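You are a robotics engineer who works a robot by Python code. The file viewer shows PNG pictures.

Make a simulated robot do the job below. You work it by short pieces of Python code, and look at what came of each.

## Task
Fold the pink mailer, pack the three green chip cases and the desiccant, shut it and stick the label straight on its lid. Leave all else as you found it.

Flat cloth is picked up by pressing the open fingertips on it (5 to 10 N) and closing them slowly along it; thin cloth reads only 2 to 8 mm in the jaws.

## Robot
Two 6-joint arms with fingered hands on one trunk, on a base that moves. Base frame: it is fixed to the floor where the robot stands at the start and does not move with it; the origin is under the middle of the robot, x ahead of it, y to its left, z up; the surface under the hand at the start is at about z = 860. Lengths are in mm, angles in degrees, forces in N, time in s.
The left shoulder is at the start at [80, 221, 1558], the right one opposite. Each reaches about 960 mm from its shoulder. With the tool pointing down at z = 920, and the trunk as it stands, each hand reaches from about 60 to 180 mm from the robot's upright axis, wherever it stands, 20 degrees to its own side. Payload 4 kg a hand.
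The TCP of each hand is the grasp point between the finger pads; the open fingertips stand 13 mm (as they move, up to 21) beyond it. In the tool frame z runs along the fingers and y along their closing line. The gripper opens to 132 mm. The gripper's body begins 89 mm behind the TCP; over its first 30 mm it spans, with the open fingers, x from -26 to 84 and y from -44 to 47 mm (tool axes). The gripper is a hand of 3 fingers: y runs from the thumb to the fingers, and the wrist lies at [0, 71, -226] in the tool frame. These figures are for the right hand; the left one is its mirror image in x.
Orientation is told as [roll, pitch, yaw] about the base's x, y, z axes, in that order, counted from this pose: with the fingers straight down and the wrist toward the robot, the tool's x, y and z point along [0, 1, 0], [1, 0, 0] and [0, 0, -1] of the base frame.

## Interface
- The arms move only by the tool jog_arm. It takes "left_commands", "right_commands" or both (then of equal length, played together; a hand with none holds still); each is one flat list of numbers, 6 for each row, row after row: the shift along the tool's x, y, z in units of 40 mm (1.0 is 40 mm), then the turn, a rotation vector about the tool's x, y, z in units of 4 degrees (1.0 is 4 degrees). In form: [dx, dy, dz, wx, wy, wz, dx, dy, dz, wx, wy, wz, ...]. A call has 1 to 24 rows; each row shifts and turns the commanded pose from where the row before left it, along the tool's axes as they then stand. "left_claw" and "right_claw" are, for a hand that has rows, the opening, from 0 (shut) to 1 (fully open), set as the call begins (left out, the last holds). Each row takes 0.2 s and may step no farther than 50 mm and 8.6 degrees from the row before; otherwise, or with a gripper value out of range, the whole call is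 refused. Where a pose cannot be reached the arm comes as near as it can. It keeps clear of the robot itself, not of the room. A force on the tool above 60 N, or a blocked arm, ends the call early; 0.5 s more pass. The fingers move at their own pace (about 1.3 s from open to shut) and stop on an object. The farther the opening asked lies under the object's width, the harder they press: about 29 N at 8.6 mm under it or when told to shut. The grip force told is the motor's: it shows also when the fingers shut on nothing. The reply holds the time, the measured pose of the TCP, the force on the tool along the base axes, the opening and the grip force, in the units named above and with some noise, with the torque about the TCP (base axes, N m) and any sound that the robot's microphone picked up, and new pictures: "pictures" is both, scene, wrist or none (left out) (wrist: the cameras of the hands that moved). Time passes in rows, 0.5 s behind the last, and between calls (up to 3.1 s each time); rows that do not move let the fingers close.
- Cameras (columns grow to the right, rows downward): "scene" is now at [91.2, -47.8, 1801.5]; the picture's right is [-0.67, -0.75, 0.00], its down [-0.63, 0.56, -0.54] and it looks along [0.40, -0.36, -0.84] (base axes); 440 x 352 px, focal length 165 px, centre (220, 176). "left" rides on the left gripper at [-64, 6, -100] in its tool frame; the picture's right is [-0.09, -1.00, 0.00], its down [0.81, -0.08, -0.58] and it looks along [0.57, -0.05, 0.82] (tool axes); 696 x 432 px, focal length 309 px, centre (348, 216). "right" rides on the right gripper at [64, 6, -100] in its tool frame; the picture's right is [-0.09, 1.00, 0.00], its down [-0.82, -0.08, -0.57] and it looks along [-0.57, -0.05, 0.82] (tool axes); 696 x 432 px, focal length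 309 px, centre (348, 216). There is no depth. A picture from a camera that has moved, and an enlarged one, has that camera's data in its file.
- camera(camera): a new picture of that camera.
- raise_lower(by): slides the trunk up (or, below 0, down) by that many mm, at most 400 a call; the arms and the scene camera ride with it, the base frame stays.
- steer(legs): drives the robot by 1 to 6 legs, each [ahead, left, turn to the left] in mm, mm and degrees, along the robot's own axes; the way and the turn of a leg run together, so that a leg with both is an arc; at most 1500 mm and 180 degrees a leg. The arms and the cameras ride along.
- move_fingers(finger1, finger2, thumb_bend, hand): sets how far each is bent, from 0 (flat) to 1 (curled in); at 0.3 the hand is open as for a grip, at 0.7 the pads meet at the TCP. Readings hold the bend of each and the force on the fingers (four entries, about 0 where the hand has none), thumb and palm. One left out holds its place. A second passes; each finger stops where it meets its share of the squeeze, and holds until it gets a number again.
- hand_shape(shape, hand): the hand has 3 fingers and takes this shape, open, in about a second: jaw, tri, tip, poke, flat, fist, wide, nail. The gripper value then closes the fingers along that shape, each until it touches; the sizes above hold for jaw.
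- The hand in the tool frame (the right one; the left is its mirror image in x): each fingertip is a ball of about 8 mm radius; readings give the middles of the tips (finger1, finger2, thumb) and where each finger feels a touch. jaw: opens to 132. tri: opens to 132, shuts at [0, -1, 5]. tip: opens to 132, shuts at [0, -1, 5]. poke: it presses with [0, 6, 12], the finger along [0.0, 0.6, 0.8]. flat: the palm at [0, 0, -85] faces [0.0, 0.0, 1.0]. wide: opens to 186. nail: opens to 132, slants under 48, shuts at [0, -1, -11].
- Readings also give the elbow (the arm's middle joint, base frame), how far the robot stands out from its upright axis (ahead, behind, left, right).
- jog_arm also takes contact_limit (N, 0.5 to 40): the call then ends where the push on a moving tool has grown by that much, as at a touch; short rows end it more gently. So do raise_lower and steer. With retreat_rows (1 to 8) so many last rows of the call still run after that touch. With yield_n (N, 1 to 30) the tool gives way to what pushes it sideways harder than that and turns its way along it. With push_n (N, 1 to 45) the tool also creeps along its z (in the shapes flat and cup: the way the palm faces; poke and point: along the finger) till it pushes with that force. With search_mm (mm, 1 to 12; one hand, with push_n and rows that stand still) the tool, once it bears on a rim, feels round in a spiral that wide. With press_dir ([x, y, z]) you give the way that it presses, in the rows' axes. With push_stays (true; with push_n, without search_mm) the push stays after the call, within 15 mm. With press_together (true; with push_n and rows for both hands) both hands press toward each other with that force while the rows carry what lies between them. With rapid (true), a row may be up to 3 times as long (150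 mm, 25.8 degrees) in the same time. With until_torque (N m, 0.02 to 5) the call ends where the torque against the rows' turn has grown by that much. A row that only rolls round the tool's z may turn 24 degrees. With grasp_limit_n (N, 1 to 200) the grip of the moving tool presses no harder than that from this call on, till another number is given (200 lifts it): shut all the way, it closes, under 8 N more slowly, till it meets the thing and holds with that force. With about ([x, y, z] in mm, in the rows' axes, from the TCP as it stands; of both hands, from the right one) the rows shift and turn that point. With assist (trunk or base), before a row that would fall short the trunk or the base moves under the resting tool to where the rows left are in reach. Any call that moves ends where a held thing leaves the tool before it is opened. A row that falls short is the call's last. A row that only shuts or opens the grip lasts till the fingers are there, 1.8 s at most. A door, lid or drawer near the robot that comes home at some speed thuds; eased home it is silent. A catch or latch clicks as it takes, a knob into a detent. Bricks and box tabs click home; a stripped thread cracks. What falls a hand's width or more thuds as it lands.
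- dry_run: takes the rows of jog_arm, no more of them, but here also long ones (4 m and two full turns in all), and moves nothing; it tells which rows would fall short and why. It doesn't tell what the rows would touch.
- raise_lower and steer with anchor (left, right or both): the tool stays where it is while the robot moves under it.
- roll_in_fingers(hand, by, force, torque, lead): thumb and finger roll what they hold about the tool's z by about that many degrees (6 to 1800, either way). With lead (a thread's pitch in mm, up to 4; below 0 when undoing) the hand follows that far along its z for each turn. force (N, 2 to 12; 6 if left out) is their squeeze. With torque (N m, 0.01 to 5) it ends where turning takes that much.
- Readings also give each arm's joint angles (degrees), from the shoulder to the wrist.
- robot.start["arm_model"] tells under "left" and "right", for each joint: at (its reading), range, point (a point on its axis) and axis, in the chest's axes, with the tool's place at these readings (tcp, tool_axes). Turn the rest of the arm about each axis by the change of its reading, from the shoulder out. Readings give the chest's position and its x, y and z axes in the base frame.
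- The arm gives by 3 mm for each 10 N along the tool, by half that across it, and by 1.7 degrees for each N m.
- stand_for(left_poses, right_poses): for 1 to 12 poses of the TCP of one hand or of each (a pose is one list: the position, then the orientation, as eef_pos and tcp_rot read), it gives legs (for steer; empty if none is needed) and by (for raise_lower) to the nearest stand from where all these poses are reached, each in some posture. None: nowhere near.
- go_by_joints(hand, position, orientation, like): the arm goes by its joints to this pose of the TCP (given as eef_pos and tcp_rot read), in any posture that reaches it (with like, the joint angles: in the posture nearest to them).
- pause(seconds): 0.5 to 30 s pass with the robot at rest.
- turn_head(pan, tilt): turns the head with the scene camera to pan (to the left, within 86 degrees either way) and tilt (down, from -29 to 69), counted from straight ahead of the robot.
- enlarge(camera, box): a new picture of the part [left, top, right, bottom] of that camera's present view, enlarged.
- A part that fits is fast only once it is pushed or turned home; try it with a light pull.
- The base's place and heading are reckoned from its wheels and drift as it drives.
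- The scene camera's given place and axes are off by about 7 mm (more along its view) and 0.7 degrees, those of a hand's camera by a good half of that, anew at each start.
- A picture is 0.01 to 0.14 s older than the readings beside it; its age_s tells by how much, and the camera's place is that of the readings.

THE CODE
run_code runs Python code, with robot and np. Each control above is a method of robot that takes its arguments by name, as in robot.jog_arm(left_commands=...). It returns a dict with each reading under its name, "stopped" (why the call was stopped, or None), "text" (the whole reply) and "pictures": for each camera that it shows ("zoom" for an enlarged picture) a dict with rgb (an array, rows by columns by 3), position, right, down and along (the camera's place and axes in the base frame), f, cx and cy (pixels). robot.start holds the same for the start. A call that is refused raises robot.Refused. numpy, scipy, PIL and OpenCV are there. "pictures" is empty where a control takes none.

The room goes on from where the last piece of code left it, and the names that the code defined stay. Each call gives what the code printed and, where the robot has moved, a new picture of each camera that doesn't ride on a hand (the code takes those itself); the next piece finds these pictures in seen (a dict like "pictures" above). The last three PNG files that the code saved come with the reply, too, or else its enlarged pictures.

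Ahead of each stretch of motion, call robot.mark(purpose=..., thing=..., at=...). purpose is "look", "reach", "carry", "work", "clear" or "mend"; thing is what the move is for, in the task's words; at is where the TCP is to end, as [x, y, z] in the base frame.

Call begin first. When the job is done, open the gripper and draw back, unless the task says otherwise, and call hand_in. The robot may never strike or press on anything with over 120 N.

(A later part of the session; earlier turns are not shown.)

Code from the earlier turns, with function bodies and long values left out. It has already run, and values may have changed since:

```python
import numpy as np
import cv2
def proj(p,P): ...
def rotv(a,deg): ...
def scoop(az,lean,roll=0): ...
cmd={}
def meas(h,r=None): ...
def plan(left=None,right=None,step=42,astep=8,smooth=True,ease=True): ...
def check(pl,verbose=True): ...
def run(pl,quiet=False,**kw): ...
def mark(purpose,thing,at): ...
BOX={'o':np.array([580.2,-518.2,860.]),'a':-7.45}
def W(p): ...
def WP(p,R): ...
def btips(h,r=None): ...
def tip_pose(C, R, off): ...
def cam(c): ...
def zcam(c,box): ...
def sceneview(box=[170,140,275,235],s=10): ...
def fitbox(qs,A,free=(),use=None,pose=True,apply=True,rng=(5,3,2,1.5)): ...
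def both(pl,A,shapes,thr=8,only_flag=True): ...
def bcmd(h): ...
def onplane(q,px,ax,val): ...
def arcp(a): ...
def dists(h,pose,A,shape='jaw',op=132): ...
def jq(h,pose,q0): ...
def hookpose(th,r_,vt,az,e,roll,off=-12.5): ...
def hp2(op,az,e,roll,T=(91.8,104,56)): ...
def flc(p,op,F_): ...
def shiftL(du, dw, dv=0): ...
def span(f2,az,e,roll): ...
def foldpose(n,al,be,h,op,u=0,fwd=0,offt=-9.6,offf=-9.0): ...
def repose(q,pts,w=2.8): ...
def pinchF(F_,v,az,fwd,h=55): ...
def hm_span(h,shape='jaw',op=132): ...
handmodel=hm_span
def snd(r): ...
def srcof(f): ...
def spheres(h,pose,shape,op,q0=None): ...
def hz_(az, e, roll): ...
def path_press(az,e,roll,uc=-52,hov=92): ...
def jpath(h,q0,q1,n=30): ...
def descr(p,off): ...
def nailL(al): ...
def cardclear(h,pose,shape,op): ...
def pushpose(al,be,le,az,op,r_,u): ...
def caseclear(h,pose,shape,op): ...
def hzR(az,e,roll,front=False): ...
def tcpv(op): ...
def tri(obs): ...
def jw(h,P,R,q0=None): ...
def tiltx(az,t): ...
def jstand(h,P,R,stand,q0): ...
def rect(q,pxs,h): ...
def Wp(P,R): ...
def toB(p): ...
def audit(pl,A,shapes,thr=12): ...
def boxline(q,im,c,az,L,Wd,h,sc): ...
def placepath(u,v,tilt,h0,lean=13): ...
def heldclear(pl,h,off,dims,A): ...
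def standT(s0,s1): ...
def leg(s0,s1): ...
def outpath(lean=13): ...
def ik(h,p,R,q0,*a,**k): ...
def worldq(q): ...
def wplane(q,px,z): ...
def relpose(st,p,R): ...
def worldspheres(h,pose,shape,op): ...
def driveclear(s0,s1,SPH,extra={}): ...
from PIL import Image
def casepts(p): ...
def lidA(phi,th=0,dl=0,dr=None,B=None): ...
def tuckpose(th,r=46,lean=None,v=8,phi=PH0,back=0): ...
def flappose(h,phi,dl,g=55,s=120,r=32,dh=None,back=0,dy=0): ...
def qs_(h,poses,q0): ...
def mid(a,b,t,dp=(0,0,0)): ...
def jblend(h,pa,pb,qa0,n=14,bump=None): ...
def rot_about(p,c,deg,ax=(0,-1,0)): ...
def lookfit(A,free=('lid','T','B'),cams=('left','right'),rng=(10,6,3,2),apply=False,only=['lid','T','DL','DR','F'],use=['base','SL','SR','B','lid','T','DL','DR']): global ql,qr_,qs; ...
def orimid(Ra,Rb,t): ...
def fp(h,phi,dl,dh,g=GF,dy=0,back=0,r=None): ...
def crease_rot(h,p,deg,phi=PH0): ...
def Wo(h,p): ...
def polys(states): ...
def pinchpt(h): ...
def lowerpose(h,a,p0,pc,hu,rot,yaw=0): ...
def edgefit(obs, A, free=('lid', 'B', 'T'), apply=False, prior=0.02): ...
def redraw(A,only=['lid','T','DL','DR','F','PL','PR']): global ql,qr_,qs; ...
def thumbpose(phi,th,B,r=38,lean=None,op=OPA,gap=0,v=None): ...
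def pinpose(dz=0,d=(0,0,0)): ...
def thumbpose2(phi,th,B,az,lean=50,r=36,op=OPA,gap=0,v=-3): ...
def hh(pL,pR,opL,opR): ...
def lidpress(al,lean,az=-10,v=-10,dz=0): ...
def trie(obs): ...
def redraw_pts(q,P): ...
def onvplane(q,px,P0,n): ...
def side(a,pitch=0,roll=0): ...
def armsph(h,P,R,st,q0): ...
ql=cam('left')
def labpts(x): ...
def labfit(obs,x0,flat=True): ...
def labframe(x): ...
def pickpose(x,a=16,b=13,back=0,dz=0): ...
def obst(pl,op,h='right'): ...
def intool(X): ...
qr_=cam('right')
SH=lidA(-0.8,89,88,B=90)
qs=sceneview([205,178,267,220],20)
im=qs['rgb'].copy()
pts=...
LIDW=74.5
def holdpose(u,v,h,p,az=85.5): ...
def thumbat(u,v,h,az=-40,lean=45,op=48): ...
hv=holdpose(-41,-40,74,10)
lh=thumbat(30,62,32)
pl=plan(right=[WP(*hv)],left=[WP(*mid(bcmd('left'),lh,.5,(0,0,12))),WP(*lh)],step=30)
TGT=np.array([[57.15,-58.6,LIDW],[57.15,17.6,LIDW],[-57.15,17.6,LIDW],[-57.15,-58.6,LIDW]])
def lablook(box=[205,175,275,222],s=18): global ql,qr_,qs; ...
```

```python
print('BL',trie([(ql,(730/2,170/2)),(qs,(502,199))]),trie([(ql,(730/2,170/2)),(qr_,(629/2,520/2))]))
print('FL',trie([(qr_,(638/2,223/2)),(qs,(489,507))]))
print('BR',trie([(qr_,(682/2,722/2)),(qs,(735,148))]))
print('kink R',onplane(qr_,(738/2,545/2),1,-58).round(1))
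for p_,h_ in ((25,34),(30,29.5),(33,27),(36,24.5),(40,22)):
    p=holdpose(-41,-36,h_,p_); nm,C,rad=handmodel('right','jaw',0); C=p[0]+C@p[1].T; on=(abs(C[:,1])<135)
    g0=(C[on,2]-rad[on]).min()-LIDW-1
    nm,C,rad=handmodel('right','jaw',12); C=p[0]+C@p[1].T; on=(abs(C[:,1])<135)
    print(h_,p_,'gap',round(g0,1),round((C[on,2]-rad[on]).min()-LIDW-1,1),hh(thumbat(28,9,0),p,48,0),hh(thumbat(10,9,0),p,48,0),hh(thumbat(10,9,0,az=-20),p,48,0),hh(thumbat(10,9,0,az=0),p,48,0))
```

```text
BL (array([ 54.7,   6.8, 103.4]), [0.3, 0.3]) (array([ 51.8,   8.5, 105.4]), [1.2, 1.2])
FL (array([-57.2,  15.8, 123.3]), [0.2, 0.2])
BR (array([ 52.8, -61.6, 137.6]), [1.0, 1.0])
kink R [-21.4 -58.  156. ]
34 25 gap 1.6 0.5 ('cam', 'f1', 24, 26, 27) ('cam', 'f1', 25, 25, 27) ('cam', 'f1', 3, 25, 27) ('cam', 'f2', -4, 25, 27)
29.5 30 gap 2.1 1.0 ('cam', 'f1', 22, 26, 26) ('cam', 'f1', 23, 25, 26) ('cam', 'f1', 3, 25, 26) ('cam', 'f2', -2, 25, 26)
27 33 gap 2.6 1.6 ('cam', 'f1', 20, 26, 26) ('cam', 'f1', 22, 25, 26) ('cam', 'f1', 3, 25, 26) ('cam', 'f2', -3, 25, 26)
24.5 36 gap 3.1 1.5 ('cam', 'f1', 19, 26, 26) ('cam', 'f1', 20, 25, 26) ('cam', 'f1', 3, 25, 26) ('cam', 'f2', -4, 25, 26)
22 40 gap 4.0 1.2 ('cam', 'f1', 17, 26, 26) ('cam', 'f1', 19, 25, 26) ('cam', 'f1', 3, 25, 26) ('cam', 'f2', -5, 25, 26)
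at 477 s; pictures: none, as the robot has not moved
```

```python
OR_=np.array([-0.8,0.8,0.3])
seq=[(-41,-33,66,11),(-40,-27.5,56,12.5),(-39.5,-26.5,49,15),(-40,-28.5,43,20),(-40.7,-31.5,37,25),(-41.2,-34,32.5,28.5),(-41.5,-35.4,31,30)]
pl={'right':[WP(holdpose(*s)[0]-OR_,holdpose(*s)[1]) for s in seq]}; pl['right']+=[pl['right'][-1]]
lh=thumbat(28,40,22,az=-50); pl['left']=[WP(*mid(bcmd('left'),lh,t)) for t in (.1,.25,.45,.65,.82,.95,1,1)]
check(pl); print([hh(toB(a),toB(b),48,0)[:3] for a,b in zip(pl['left'],pl['right'])])
r=run(pl)
lablook()
```

```text
right 8 margins [24, 25, 26, 26, 26, 26, 26, 26] end q [  6.86  -2.04   0.    91.2   20.1  -88.22 -93.92]
left 8 margins [20, 20, 20, 21, 21, 21, 21, 21] end q [-24.37   7.47   0.    90.05   2.26 -93.05 -25.3 ]
[('cam', 'f1', 71), ('cam', 'f1', 70), ('cam', 'f1', 69), ('cam', 'f1', 70), ('cam', 'f1', 71), ('cam', 'f1', 71), ('cam', 'f1', 71), ('cam', 'f1', 71)]
t 478.8 ["left joints allow a turn about the tool's z of: [130.0, -200.0]", "right joints allow a turn about the tool's z of: [50.0, -70.0]"]
right box [-40.35 -39.64 107.7 ] err [0.66 0.01 0.51] aerr 0.2 F [ 0.01  0.2  -1.  ] w 0.0 ff [4.4, 4.0, 0.1, 0.1, 8.2, 0.0] touch [[11.0, -0.4, 4.1], [-11.8, 0.6, 4.4], [-0.7, 0.6, 3.9]]
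   tips [[-51.4, -31.3, 111.2], [-28.3, -32.4, 111.9], [-40.7, -40.3, 100.6]]
left box [ 42.51  26.34 132.1 ] err [1.56 1.78 0.99] aerr 0.3 F [ 0.12  0.5  -0.3 ] w 48.1 ff [0.0, 0.0, 0.0, 0.0, 0.0, 0.0] touch None
   tips [[50.3, -1.5, 151.6], [68.5, 13.5, 150.6], [28.4, 42.3, 105.7]]
at 479 s; pictures: scene, a.png, b.png, c.png
```

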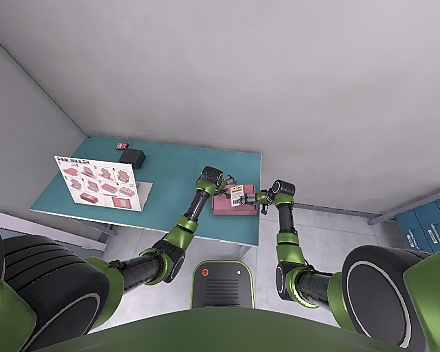

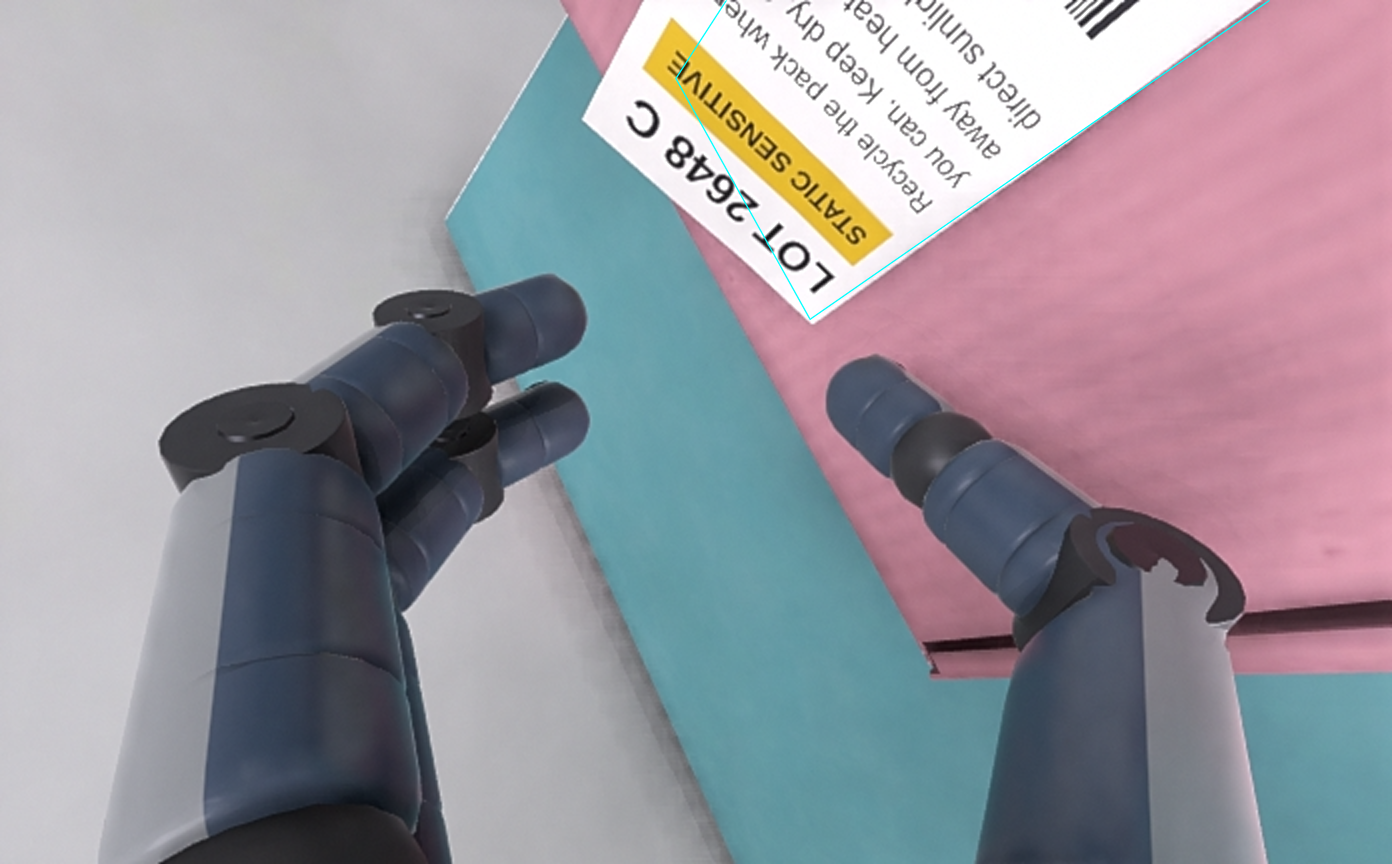

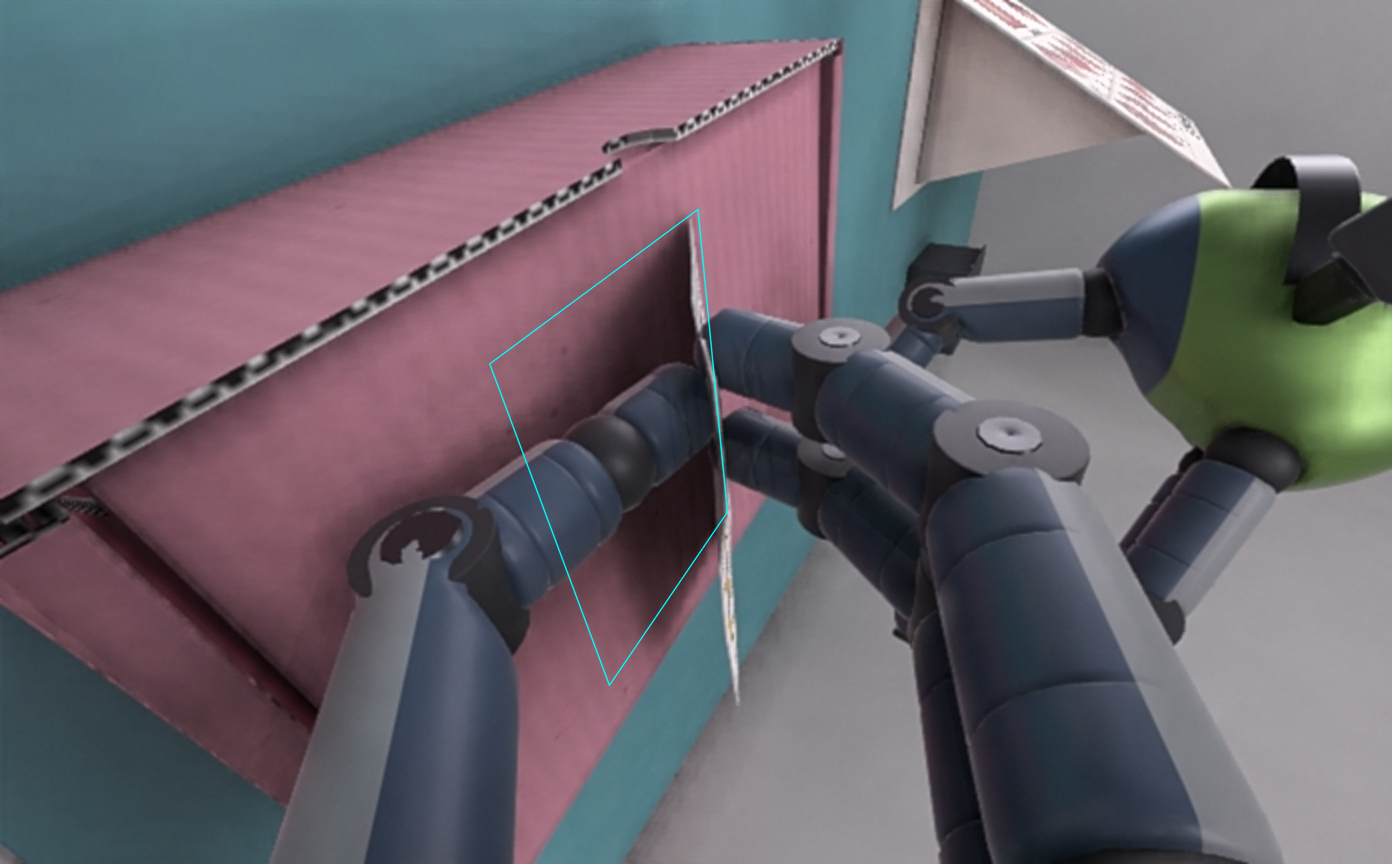

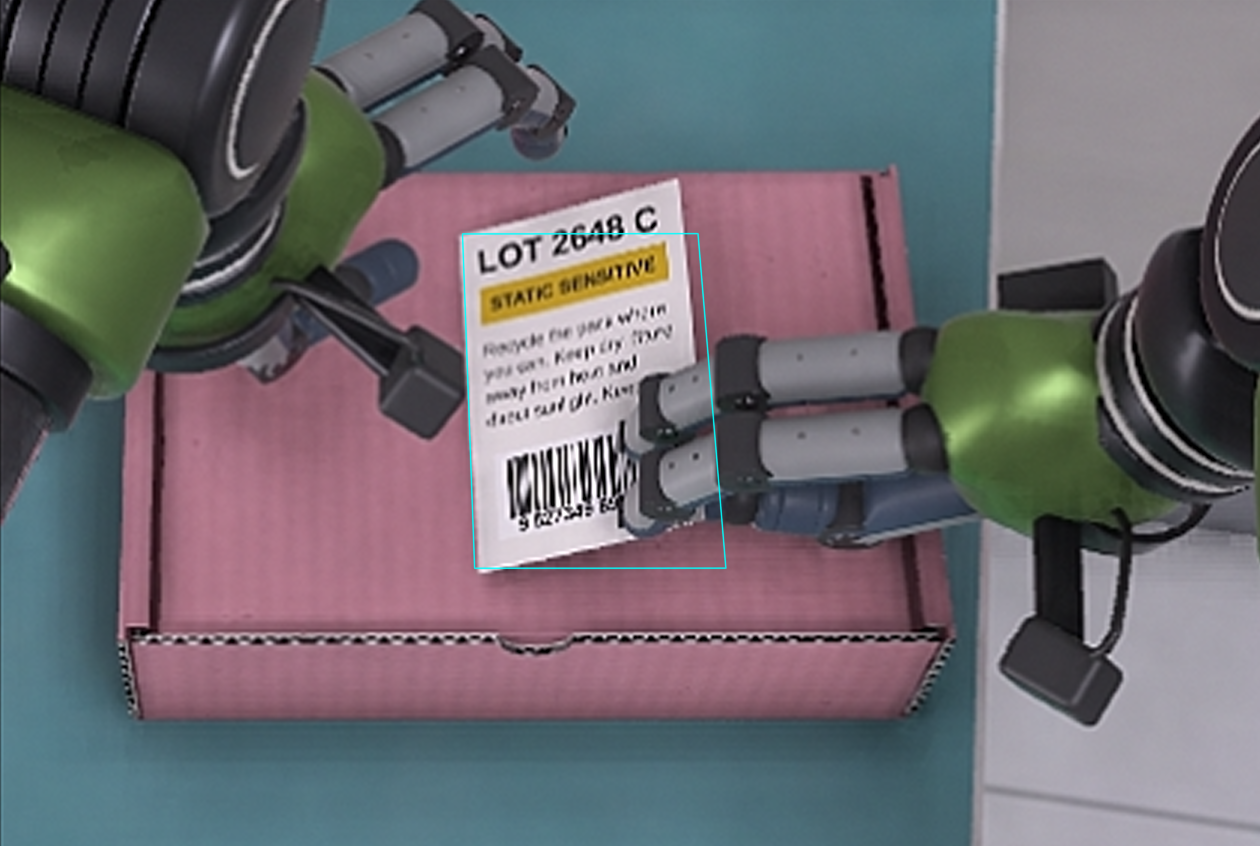

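```python
print('BL',onplane(ql,(813/2,324/2),2,LIDW).round(1),onplane(qs,(460,236),2,LIDW).round(1),'FL',onplane(qs,(478,574),2,LIDW).round(1),onplane(qr_,(689/2,216/2),2,LIDW).round(1))
# kinks seen while it hung (tool frame of the right hand)
Pm,Rm=meas('right'); qt=dict(worldq(qr_)); qt['position']=Rm.T@(qt['position']-Pm)
for k in ('right','down','along'): qt[k]=Rm.T@qt[k]
for px in ((688,297),(697,310),(703,328),(720,378)): print(px,onplane(qt,np.array(px)/2,0,17.5).round(1))
for px in ((727,475),(742,530),(742,555)): print(px,onplane(qt,np.array(px)/2,2,-9).round(1))
z=zcam('right',[320,90,400,370]); Image.fromarray(cv2.resize(z['rgb'],None,fx=2,fy=2,interpolation=cv2.INTER_CUBIC)).save('a.png')
```

```text
BL [57.1 19.1 74.5] [56.4 18.4 74.5] FL [-59.   16.6  74.5] [-57.2  13.   74.5]
(688, 297) [17.5 -2.7 19. ]
(697, 310) [17.5 -0.8 12.2]
(703, 328) [17.5  0.3  4.1]
(720, 378) [ 17.5   2.8 -14.3]
(727, 475) [-6.6  2.5 -9. ]
(742, 530) [-21.    4.5  -9. ]
(742, 555) [-28.1   4.2  -9. ]
at 479 s; pictures: a.png
```

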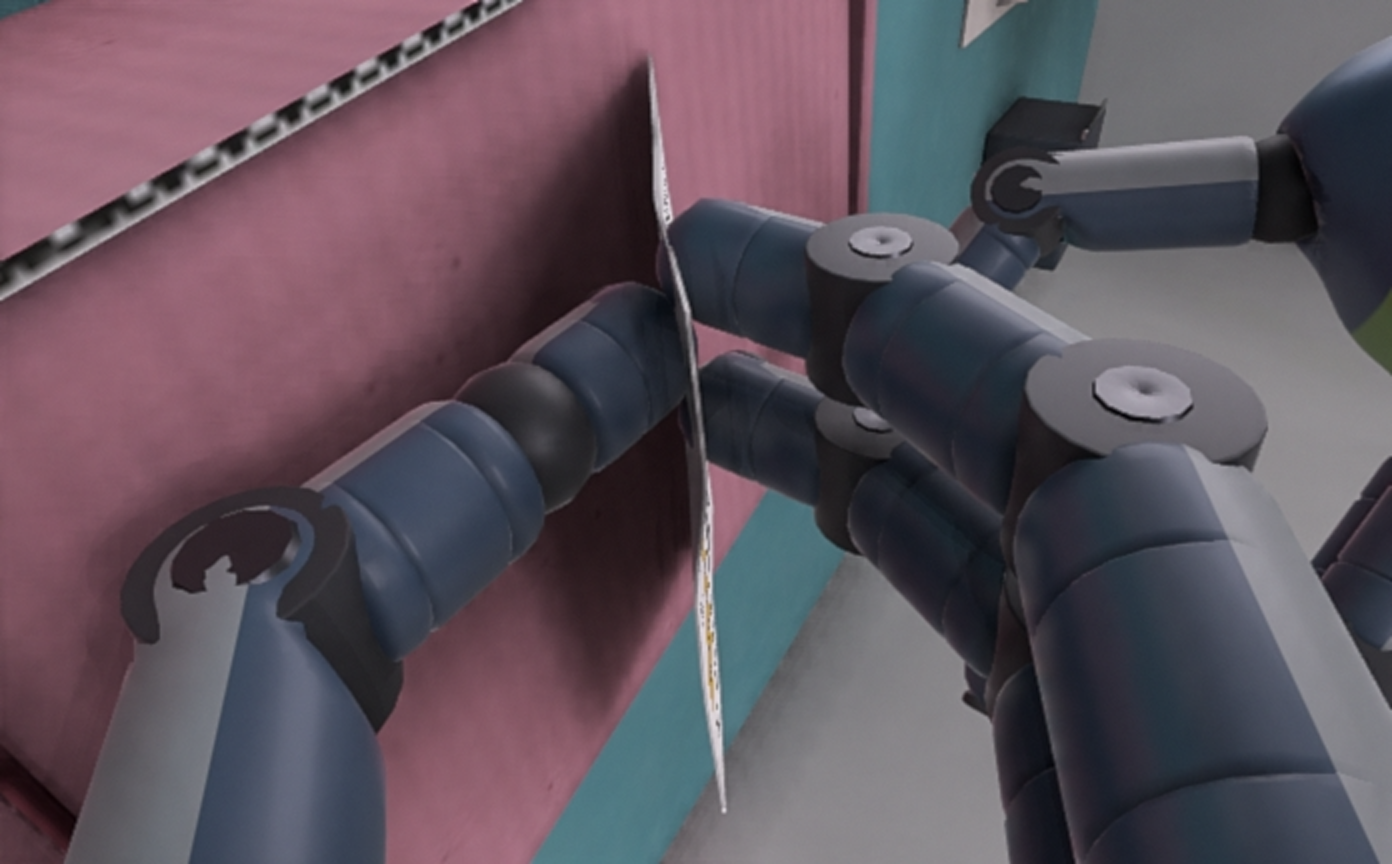

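```python
OR_=np.array([0.3,0.2,0.4]); OLL=np.array([1.4,2,0.8])
seq=[(-41.3,-35.2,28,33,85.3),(-41.2,-35.3,24.5,37,85),(-41.1,-35.3,21.5,40.5,84.8),(-41.1,-35.3,20,42,84.7)]
pl={'right':[WP(holdpose(*s)[0]-OR_,holdpose(*s)[1]) for s in seq]}; pl['right']+=[pl['right'][-1]]
lh=thumbat(32,4,10,az=-52); lh=(lh[0]-OLL,lh[1]); pl['left']=[WP(*mid(bcmd('left'),lh,t,(0,0,6*np.sin(np.pi*t)))) for t in (.12,.4,.7,.92,1)]
check(pl); print([hh(toB(a),toB(b),48,0)[:3] for a,b in zip(pl['left'],pl['right'])])
mark('work','label',WP(*thumbat(32,4,0,az=-52))[0])
r=run(pl)
lablook()
```

```text
right 5 margins [26, 26, 26, 26, 26] end q [  0.45  -3.33   0.    95.71   7.83 -88.44 -86.81]
left 5 margins [21, 22, 23, 24, 25] end q [-28.29  10.72   0.    83.78   2.1  -89.94 -23.5 ]
[('cam', 'f1', 66), ('cam', 'f1', 56), ('cam', 'f1', 44), ('cam', 'f1', 34), ('cam', 'f1', 31)]
t 480.1 ["left joints allow a turn about the tool's z of: [140.0, -210.0]", "right joints allow a turn about the tool's z of: [50.0, -70.0]"]
right box [-41.41 -38.4   97.8 ] err [0.36 0.06 1.03] aerr 0.3 F [-0.15 -1.3   0.2 ] w 0.0 ff [4.4, 4.0, 0.1, 0.0, 8.2, 0.0] touch [[11.3, -0.1, 4.6], [-12.1, 0.5, 4.3], [0.1, -0.1, 4.6]]
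   tips [[-52.5, -29.4, 99.4], [-29.3, -30.5, 100.5], [-41.7, -40.5, 90.9]]
left box [ 44.56 -10.47 118.9 ] err [1.56 3.41 0.59] aerr 0.3 F [ 0.7  -0.03  1.1 ] w 48.1 ff [0.0, 0.1, 0.0, 0.0, 0.0, 0.0] touch None
   tips [[51.2, -38.7, 138.3], [70.1, -24.3, 137.4], [31.1, 6.1, 92.6]]
at 480 s; pictures: scene, a.png, b.png, c.png
```

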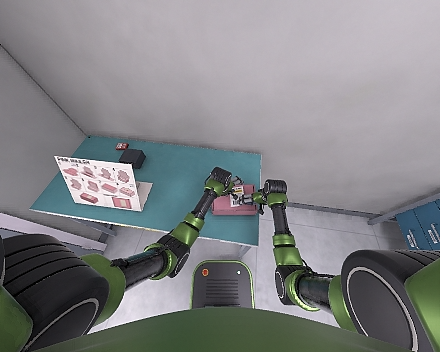

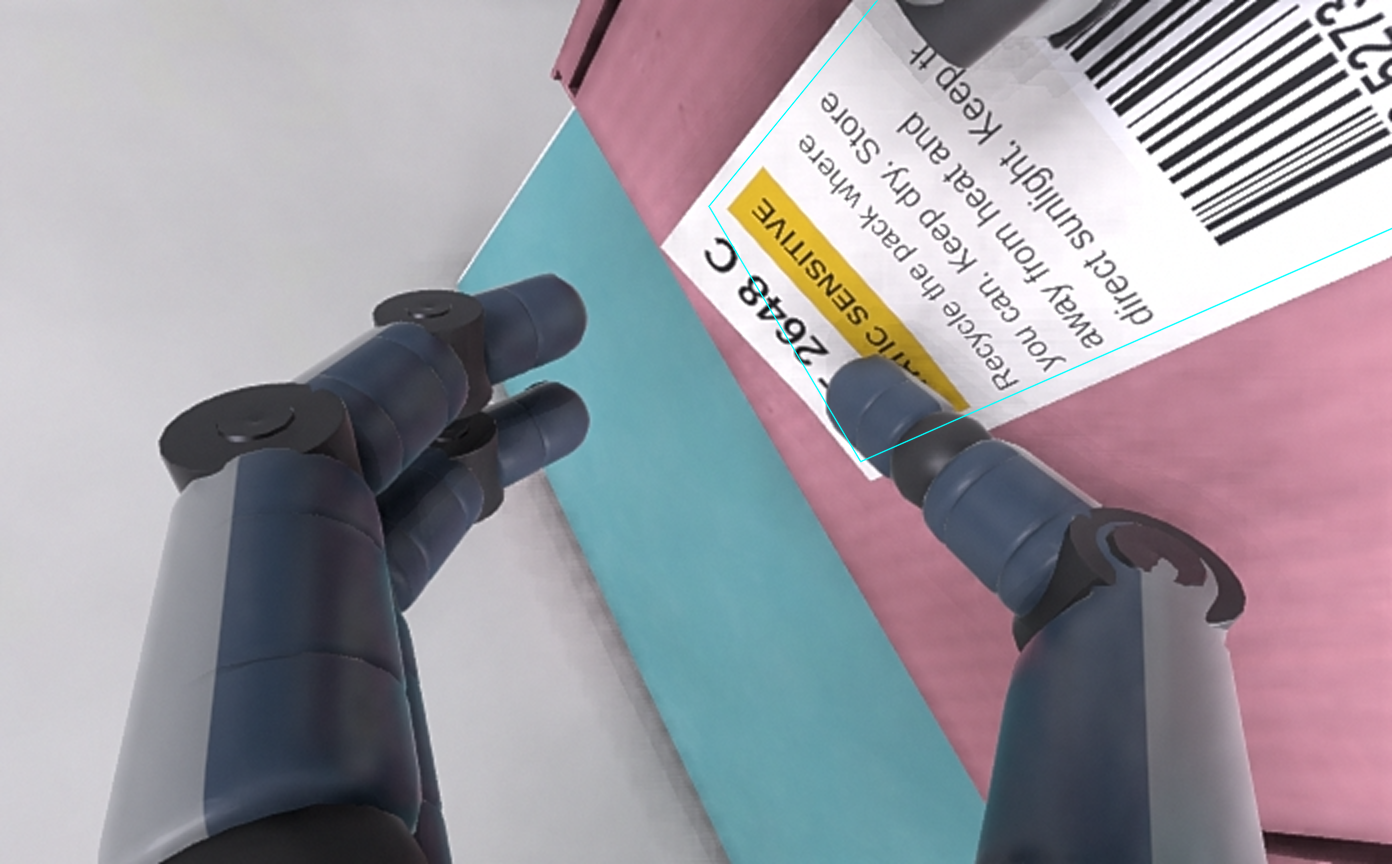

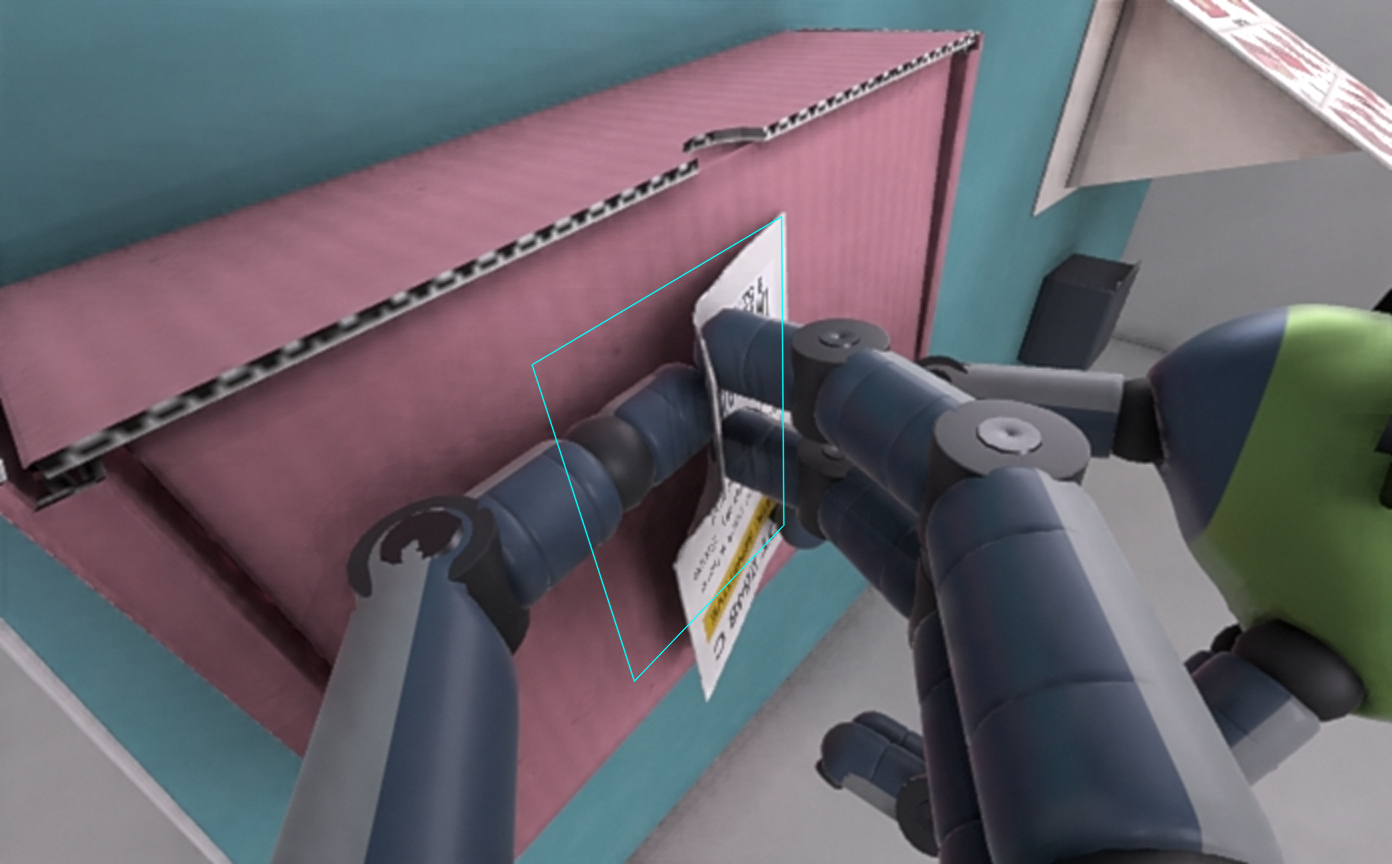

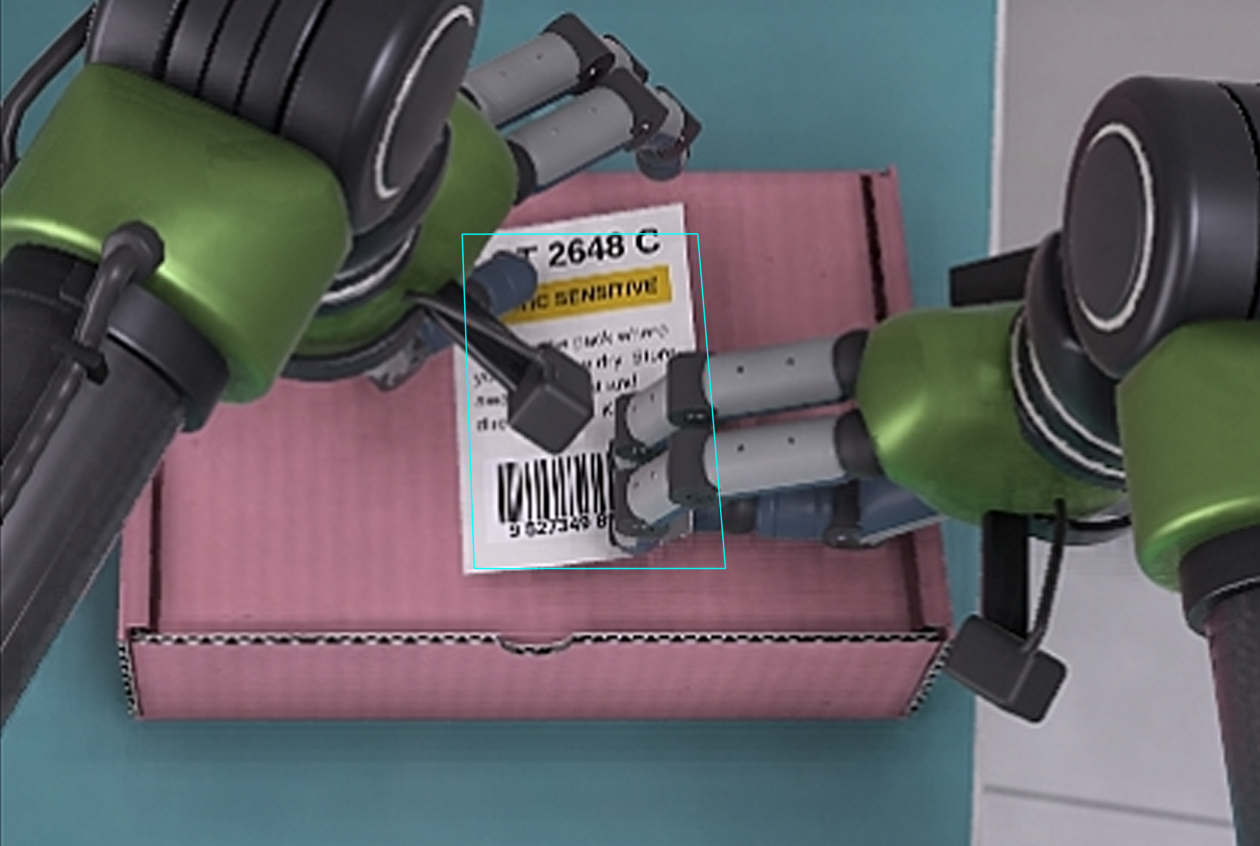

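```python
print('BL',onplane(ql,(872/2,480/2),2,74.8).round(1),'edge',onplane(ql,(1390/2,257/2),2,73.5).round(1),'FL',onplane(qs,(464,574),2,73).round(1),onplane(qr_,(785/2,212/2),2,73).round(1),'edge scene',onplane(qs,(453,350),2,74.3).round(1))
p=holdpose(-40.8,-38.2,19.5,42,84.3); OLL=np.array([1.4,3,0.6])
lh=thumbat(20,17.5,4,az=-54); lh=(lh[0]-OLL,lh[1])
pl={'right':[WP(p[0]-OR_,p[1])]*3,'left':[WP(*mid(bcmd('left'),lh,.6)),WP(*lh),WP(*lh)]}
print([hh(toB(a),toB(b),48,0)[:3] for a,b in zip(pl['left'],pl['right'])])
r=run(pl)
lablook()
```

```text
BL [56.8 22.9 74.8] edge [-36.9  21.1  73.5] FL [-58.3  20.7  73. ] [-56.8  21.1  73. ] edge scene [16.  21.8 74.3]
[('cam', 'f1', 37), ('cam', 'f1', 41), ('cam', 'f1', 41)]
t 481.0 ["left joints allow a turn about the tool's z of: [130.0, -210.0]", "right joints allow a turn about the tool's z of: [50.0, -70.0]"]
right box [-41.81 -38.58  96.1 ] err [-0.32  2.78 -0.16] aerr 0.2 F [-1.43 -0.84 -0.2 ] w 0.0 ff [4.5, 4.0, 0.1, 0.0, 8.2, 0.1] touch [[11.0, -0.8, 3.9], [-11.9, 1.2, 4.0], [0.3, 0.3, 4.8]]
   tips [[-52.8, -29.5, 97.6], [-29.7, -30.8, 98.9], [-42.1, -40.7, 89.2]]
left box [ 32.67   0.01 112.1 ] err [ 2.22  1.81 -0.41] aerr 0.2 F [-0.71 -0.17 -0.2 ] w 48.1 ff [0.0, 0.1, 0.0, 0.0, 0.0, 0.1] touch None
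   tips [[38.4, -28.3, 131.7], [57.7, -14.5, 130.7], [19.7, 16.8, 85.7]]
at 481 s; pictures: scene, a.png, b.png, c.png
```

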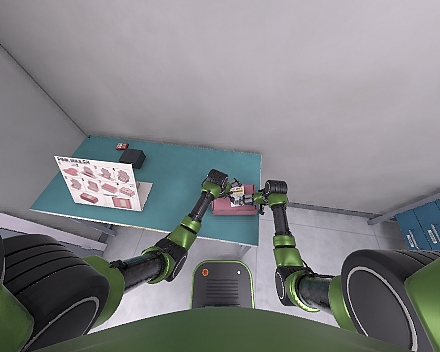

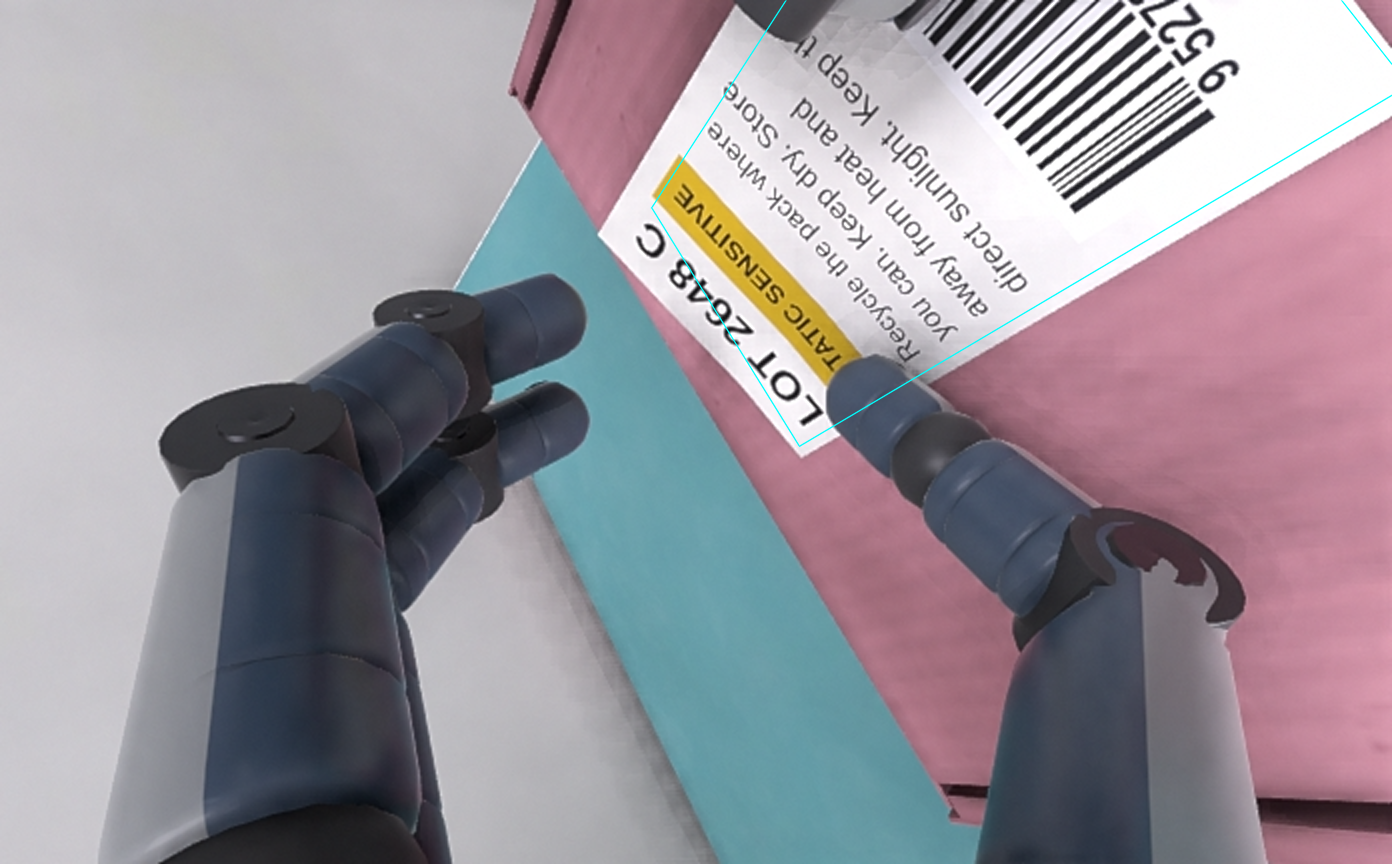

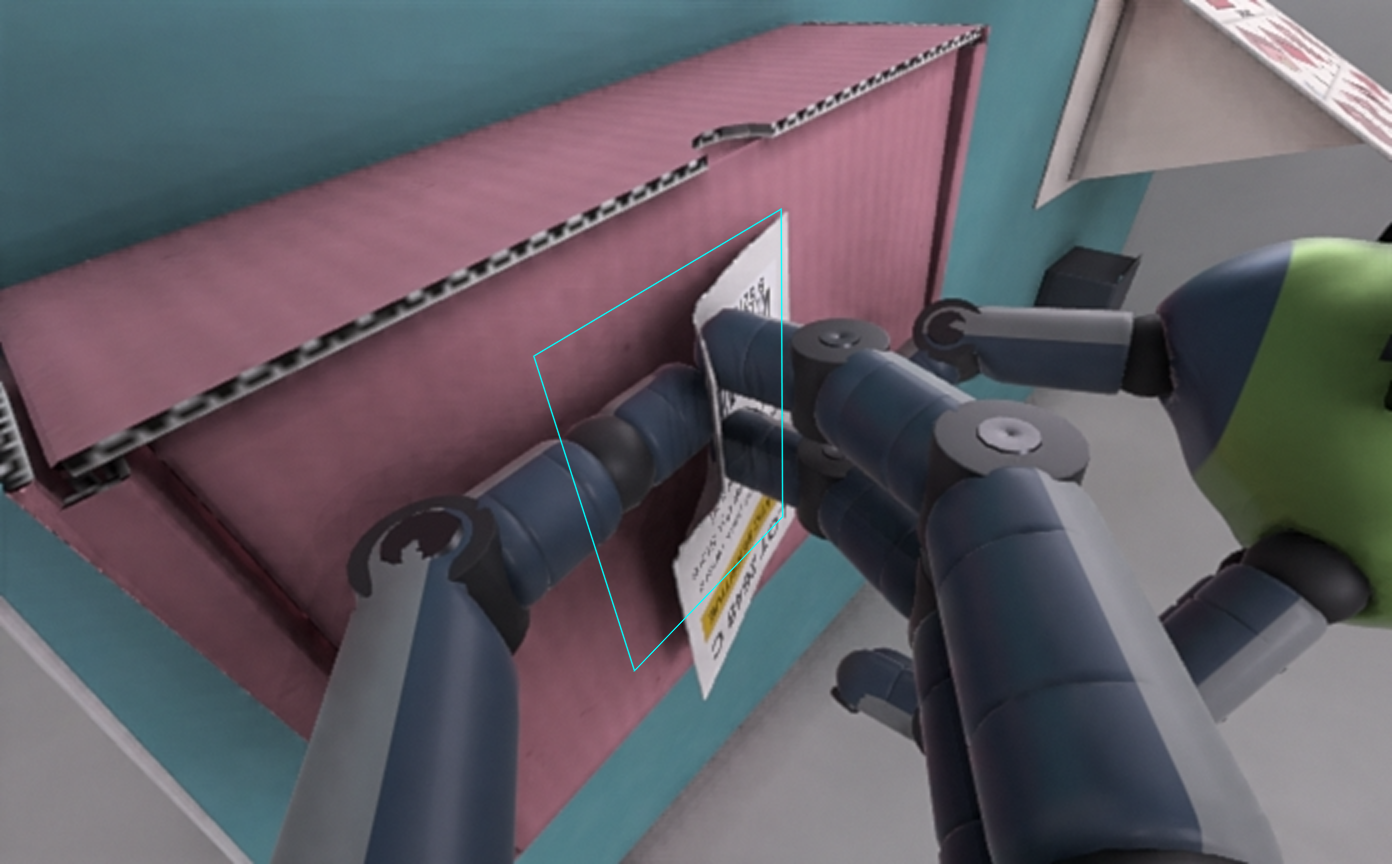

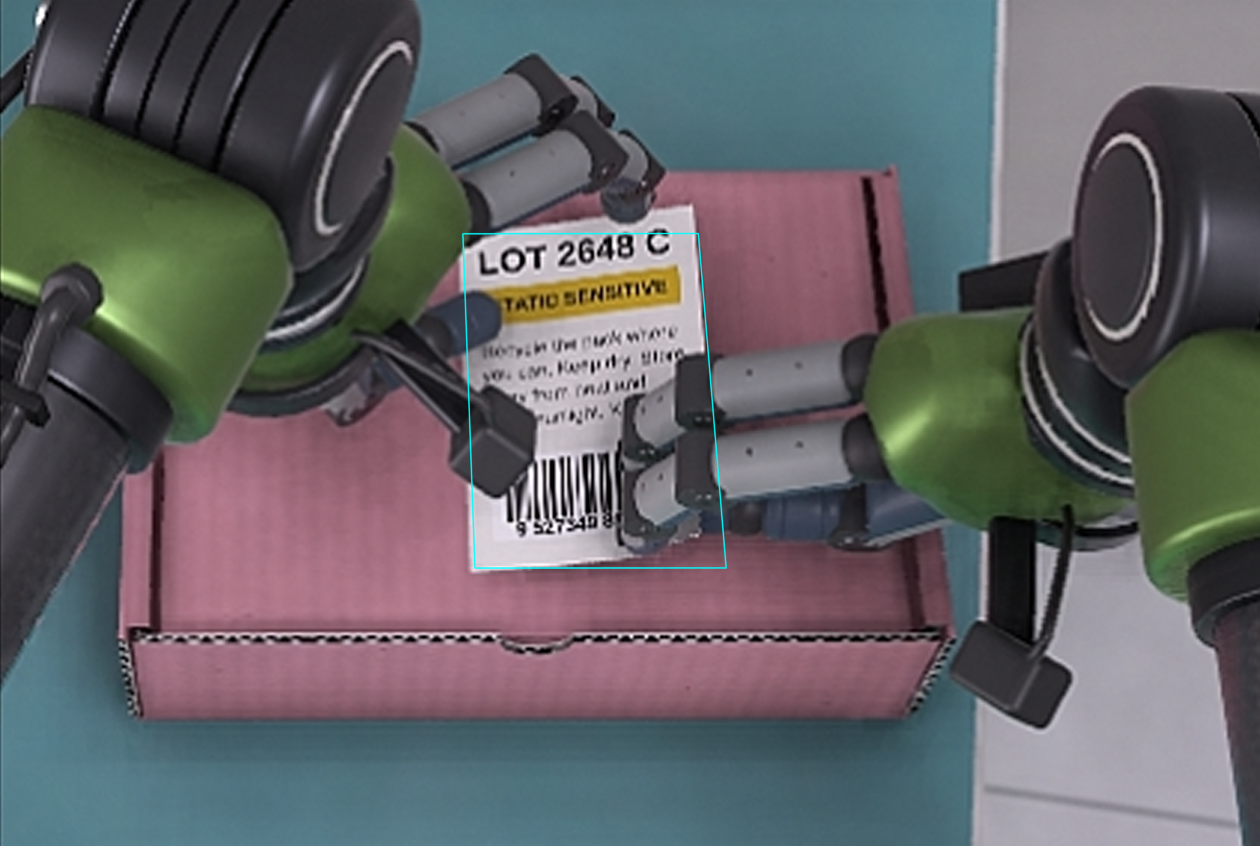

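```python
import inspect
print(cmd)
print(btips('left'), btips('right'))
lablook()
```

```text
{'left': (array([ 556.05, -617.1 ,  972.51]), array([[ 0.79,  0.44,  0.44],
       [ 0.62, -0.56, -0.56],
       [ 0.  ,  0.71, -0.71]])), 'right': (array([ 485.73, -659.46,  956.26]), array([[-1.  , -0.03,  0.07],
       [ 0.03,  0.67,  0.74],
       [-0.07,  0.74, -0.67]]))}
[[ 38.43 -28.28 131.72]
 [ 57.72 -14.51 130.67]
 [ 19.68  16.79  85.66]] [[-52.79 -29.5   97.59]
 [-29.66 -30.79  98.88]
 [-42.12 -40.69  89.24]]
at 481 s; pictures: a.png, b.png, c.png
```

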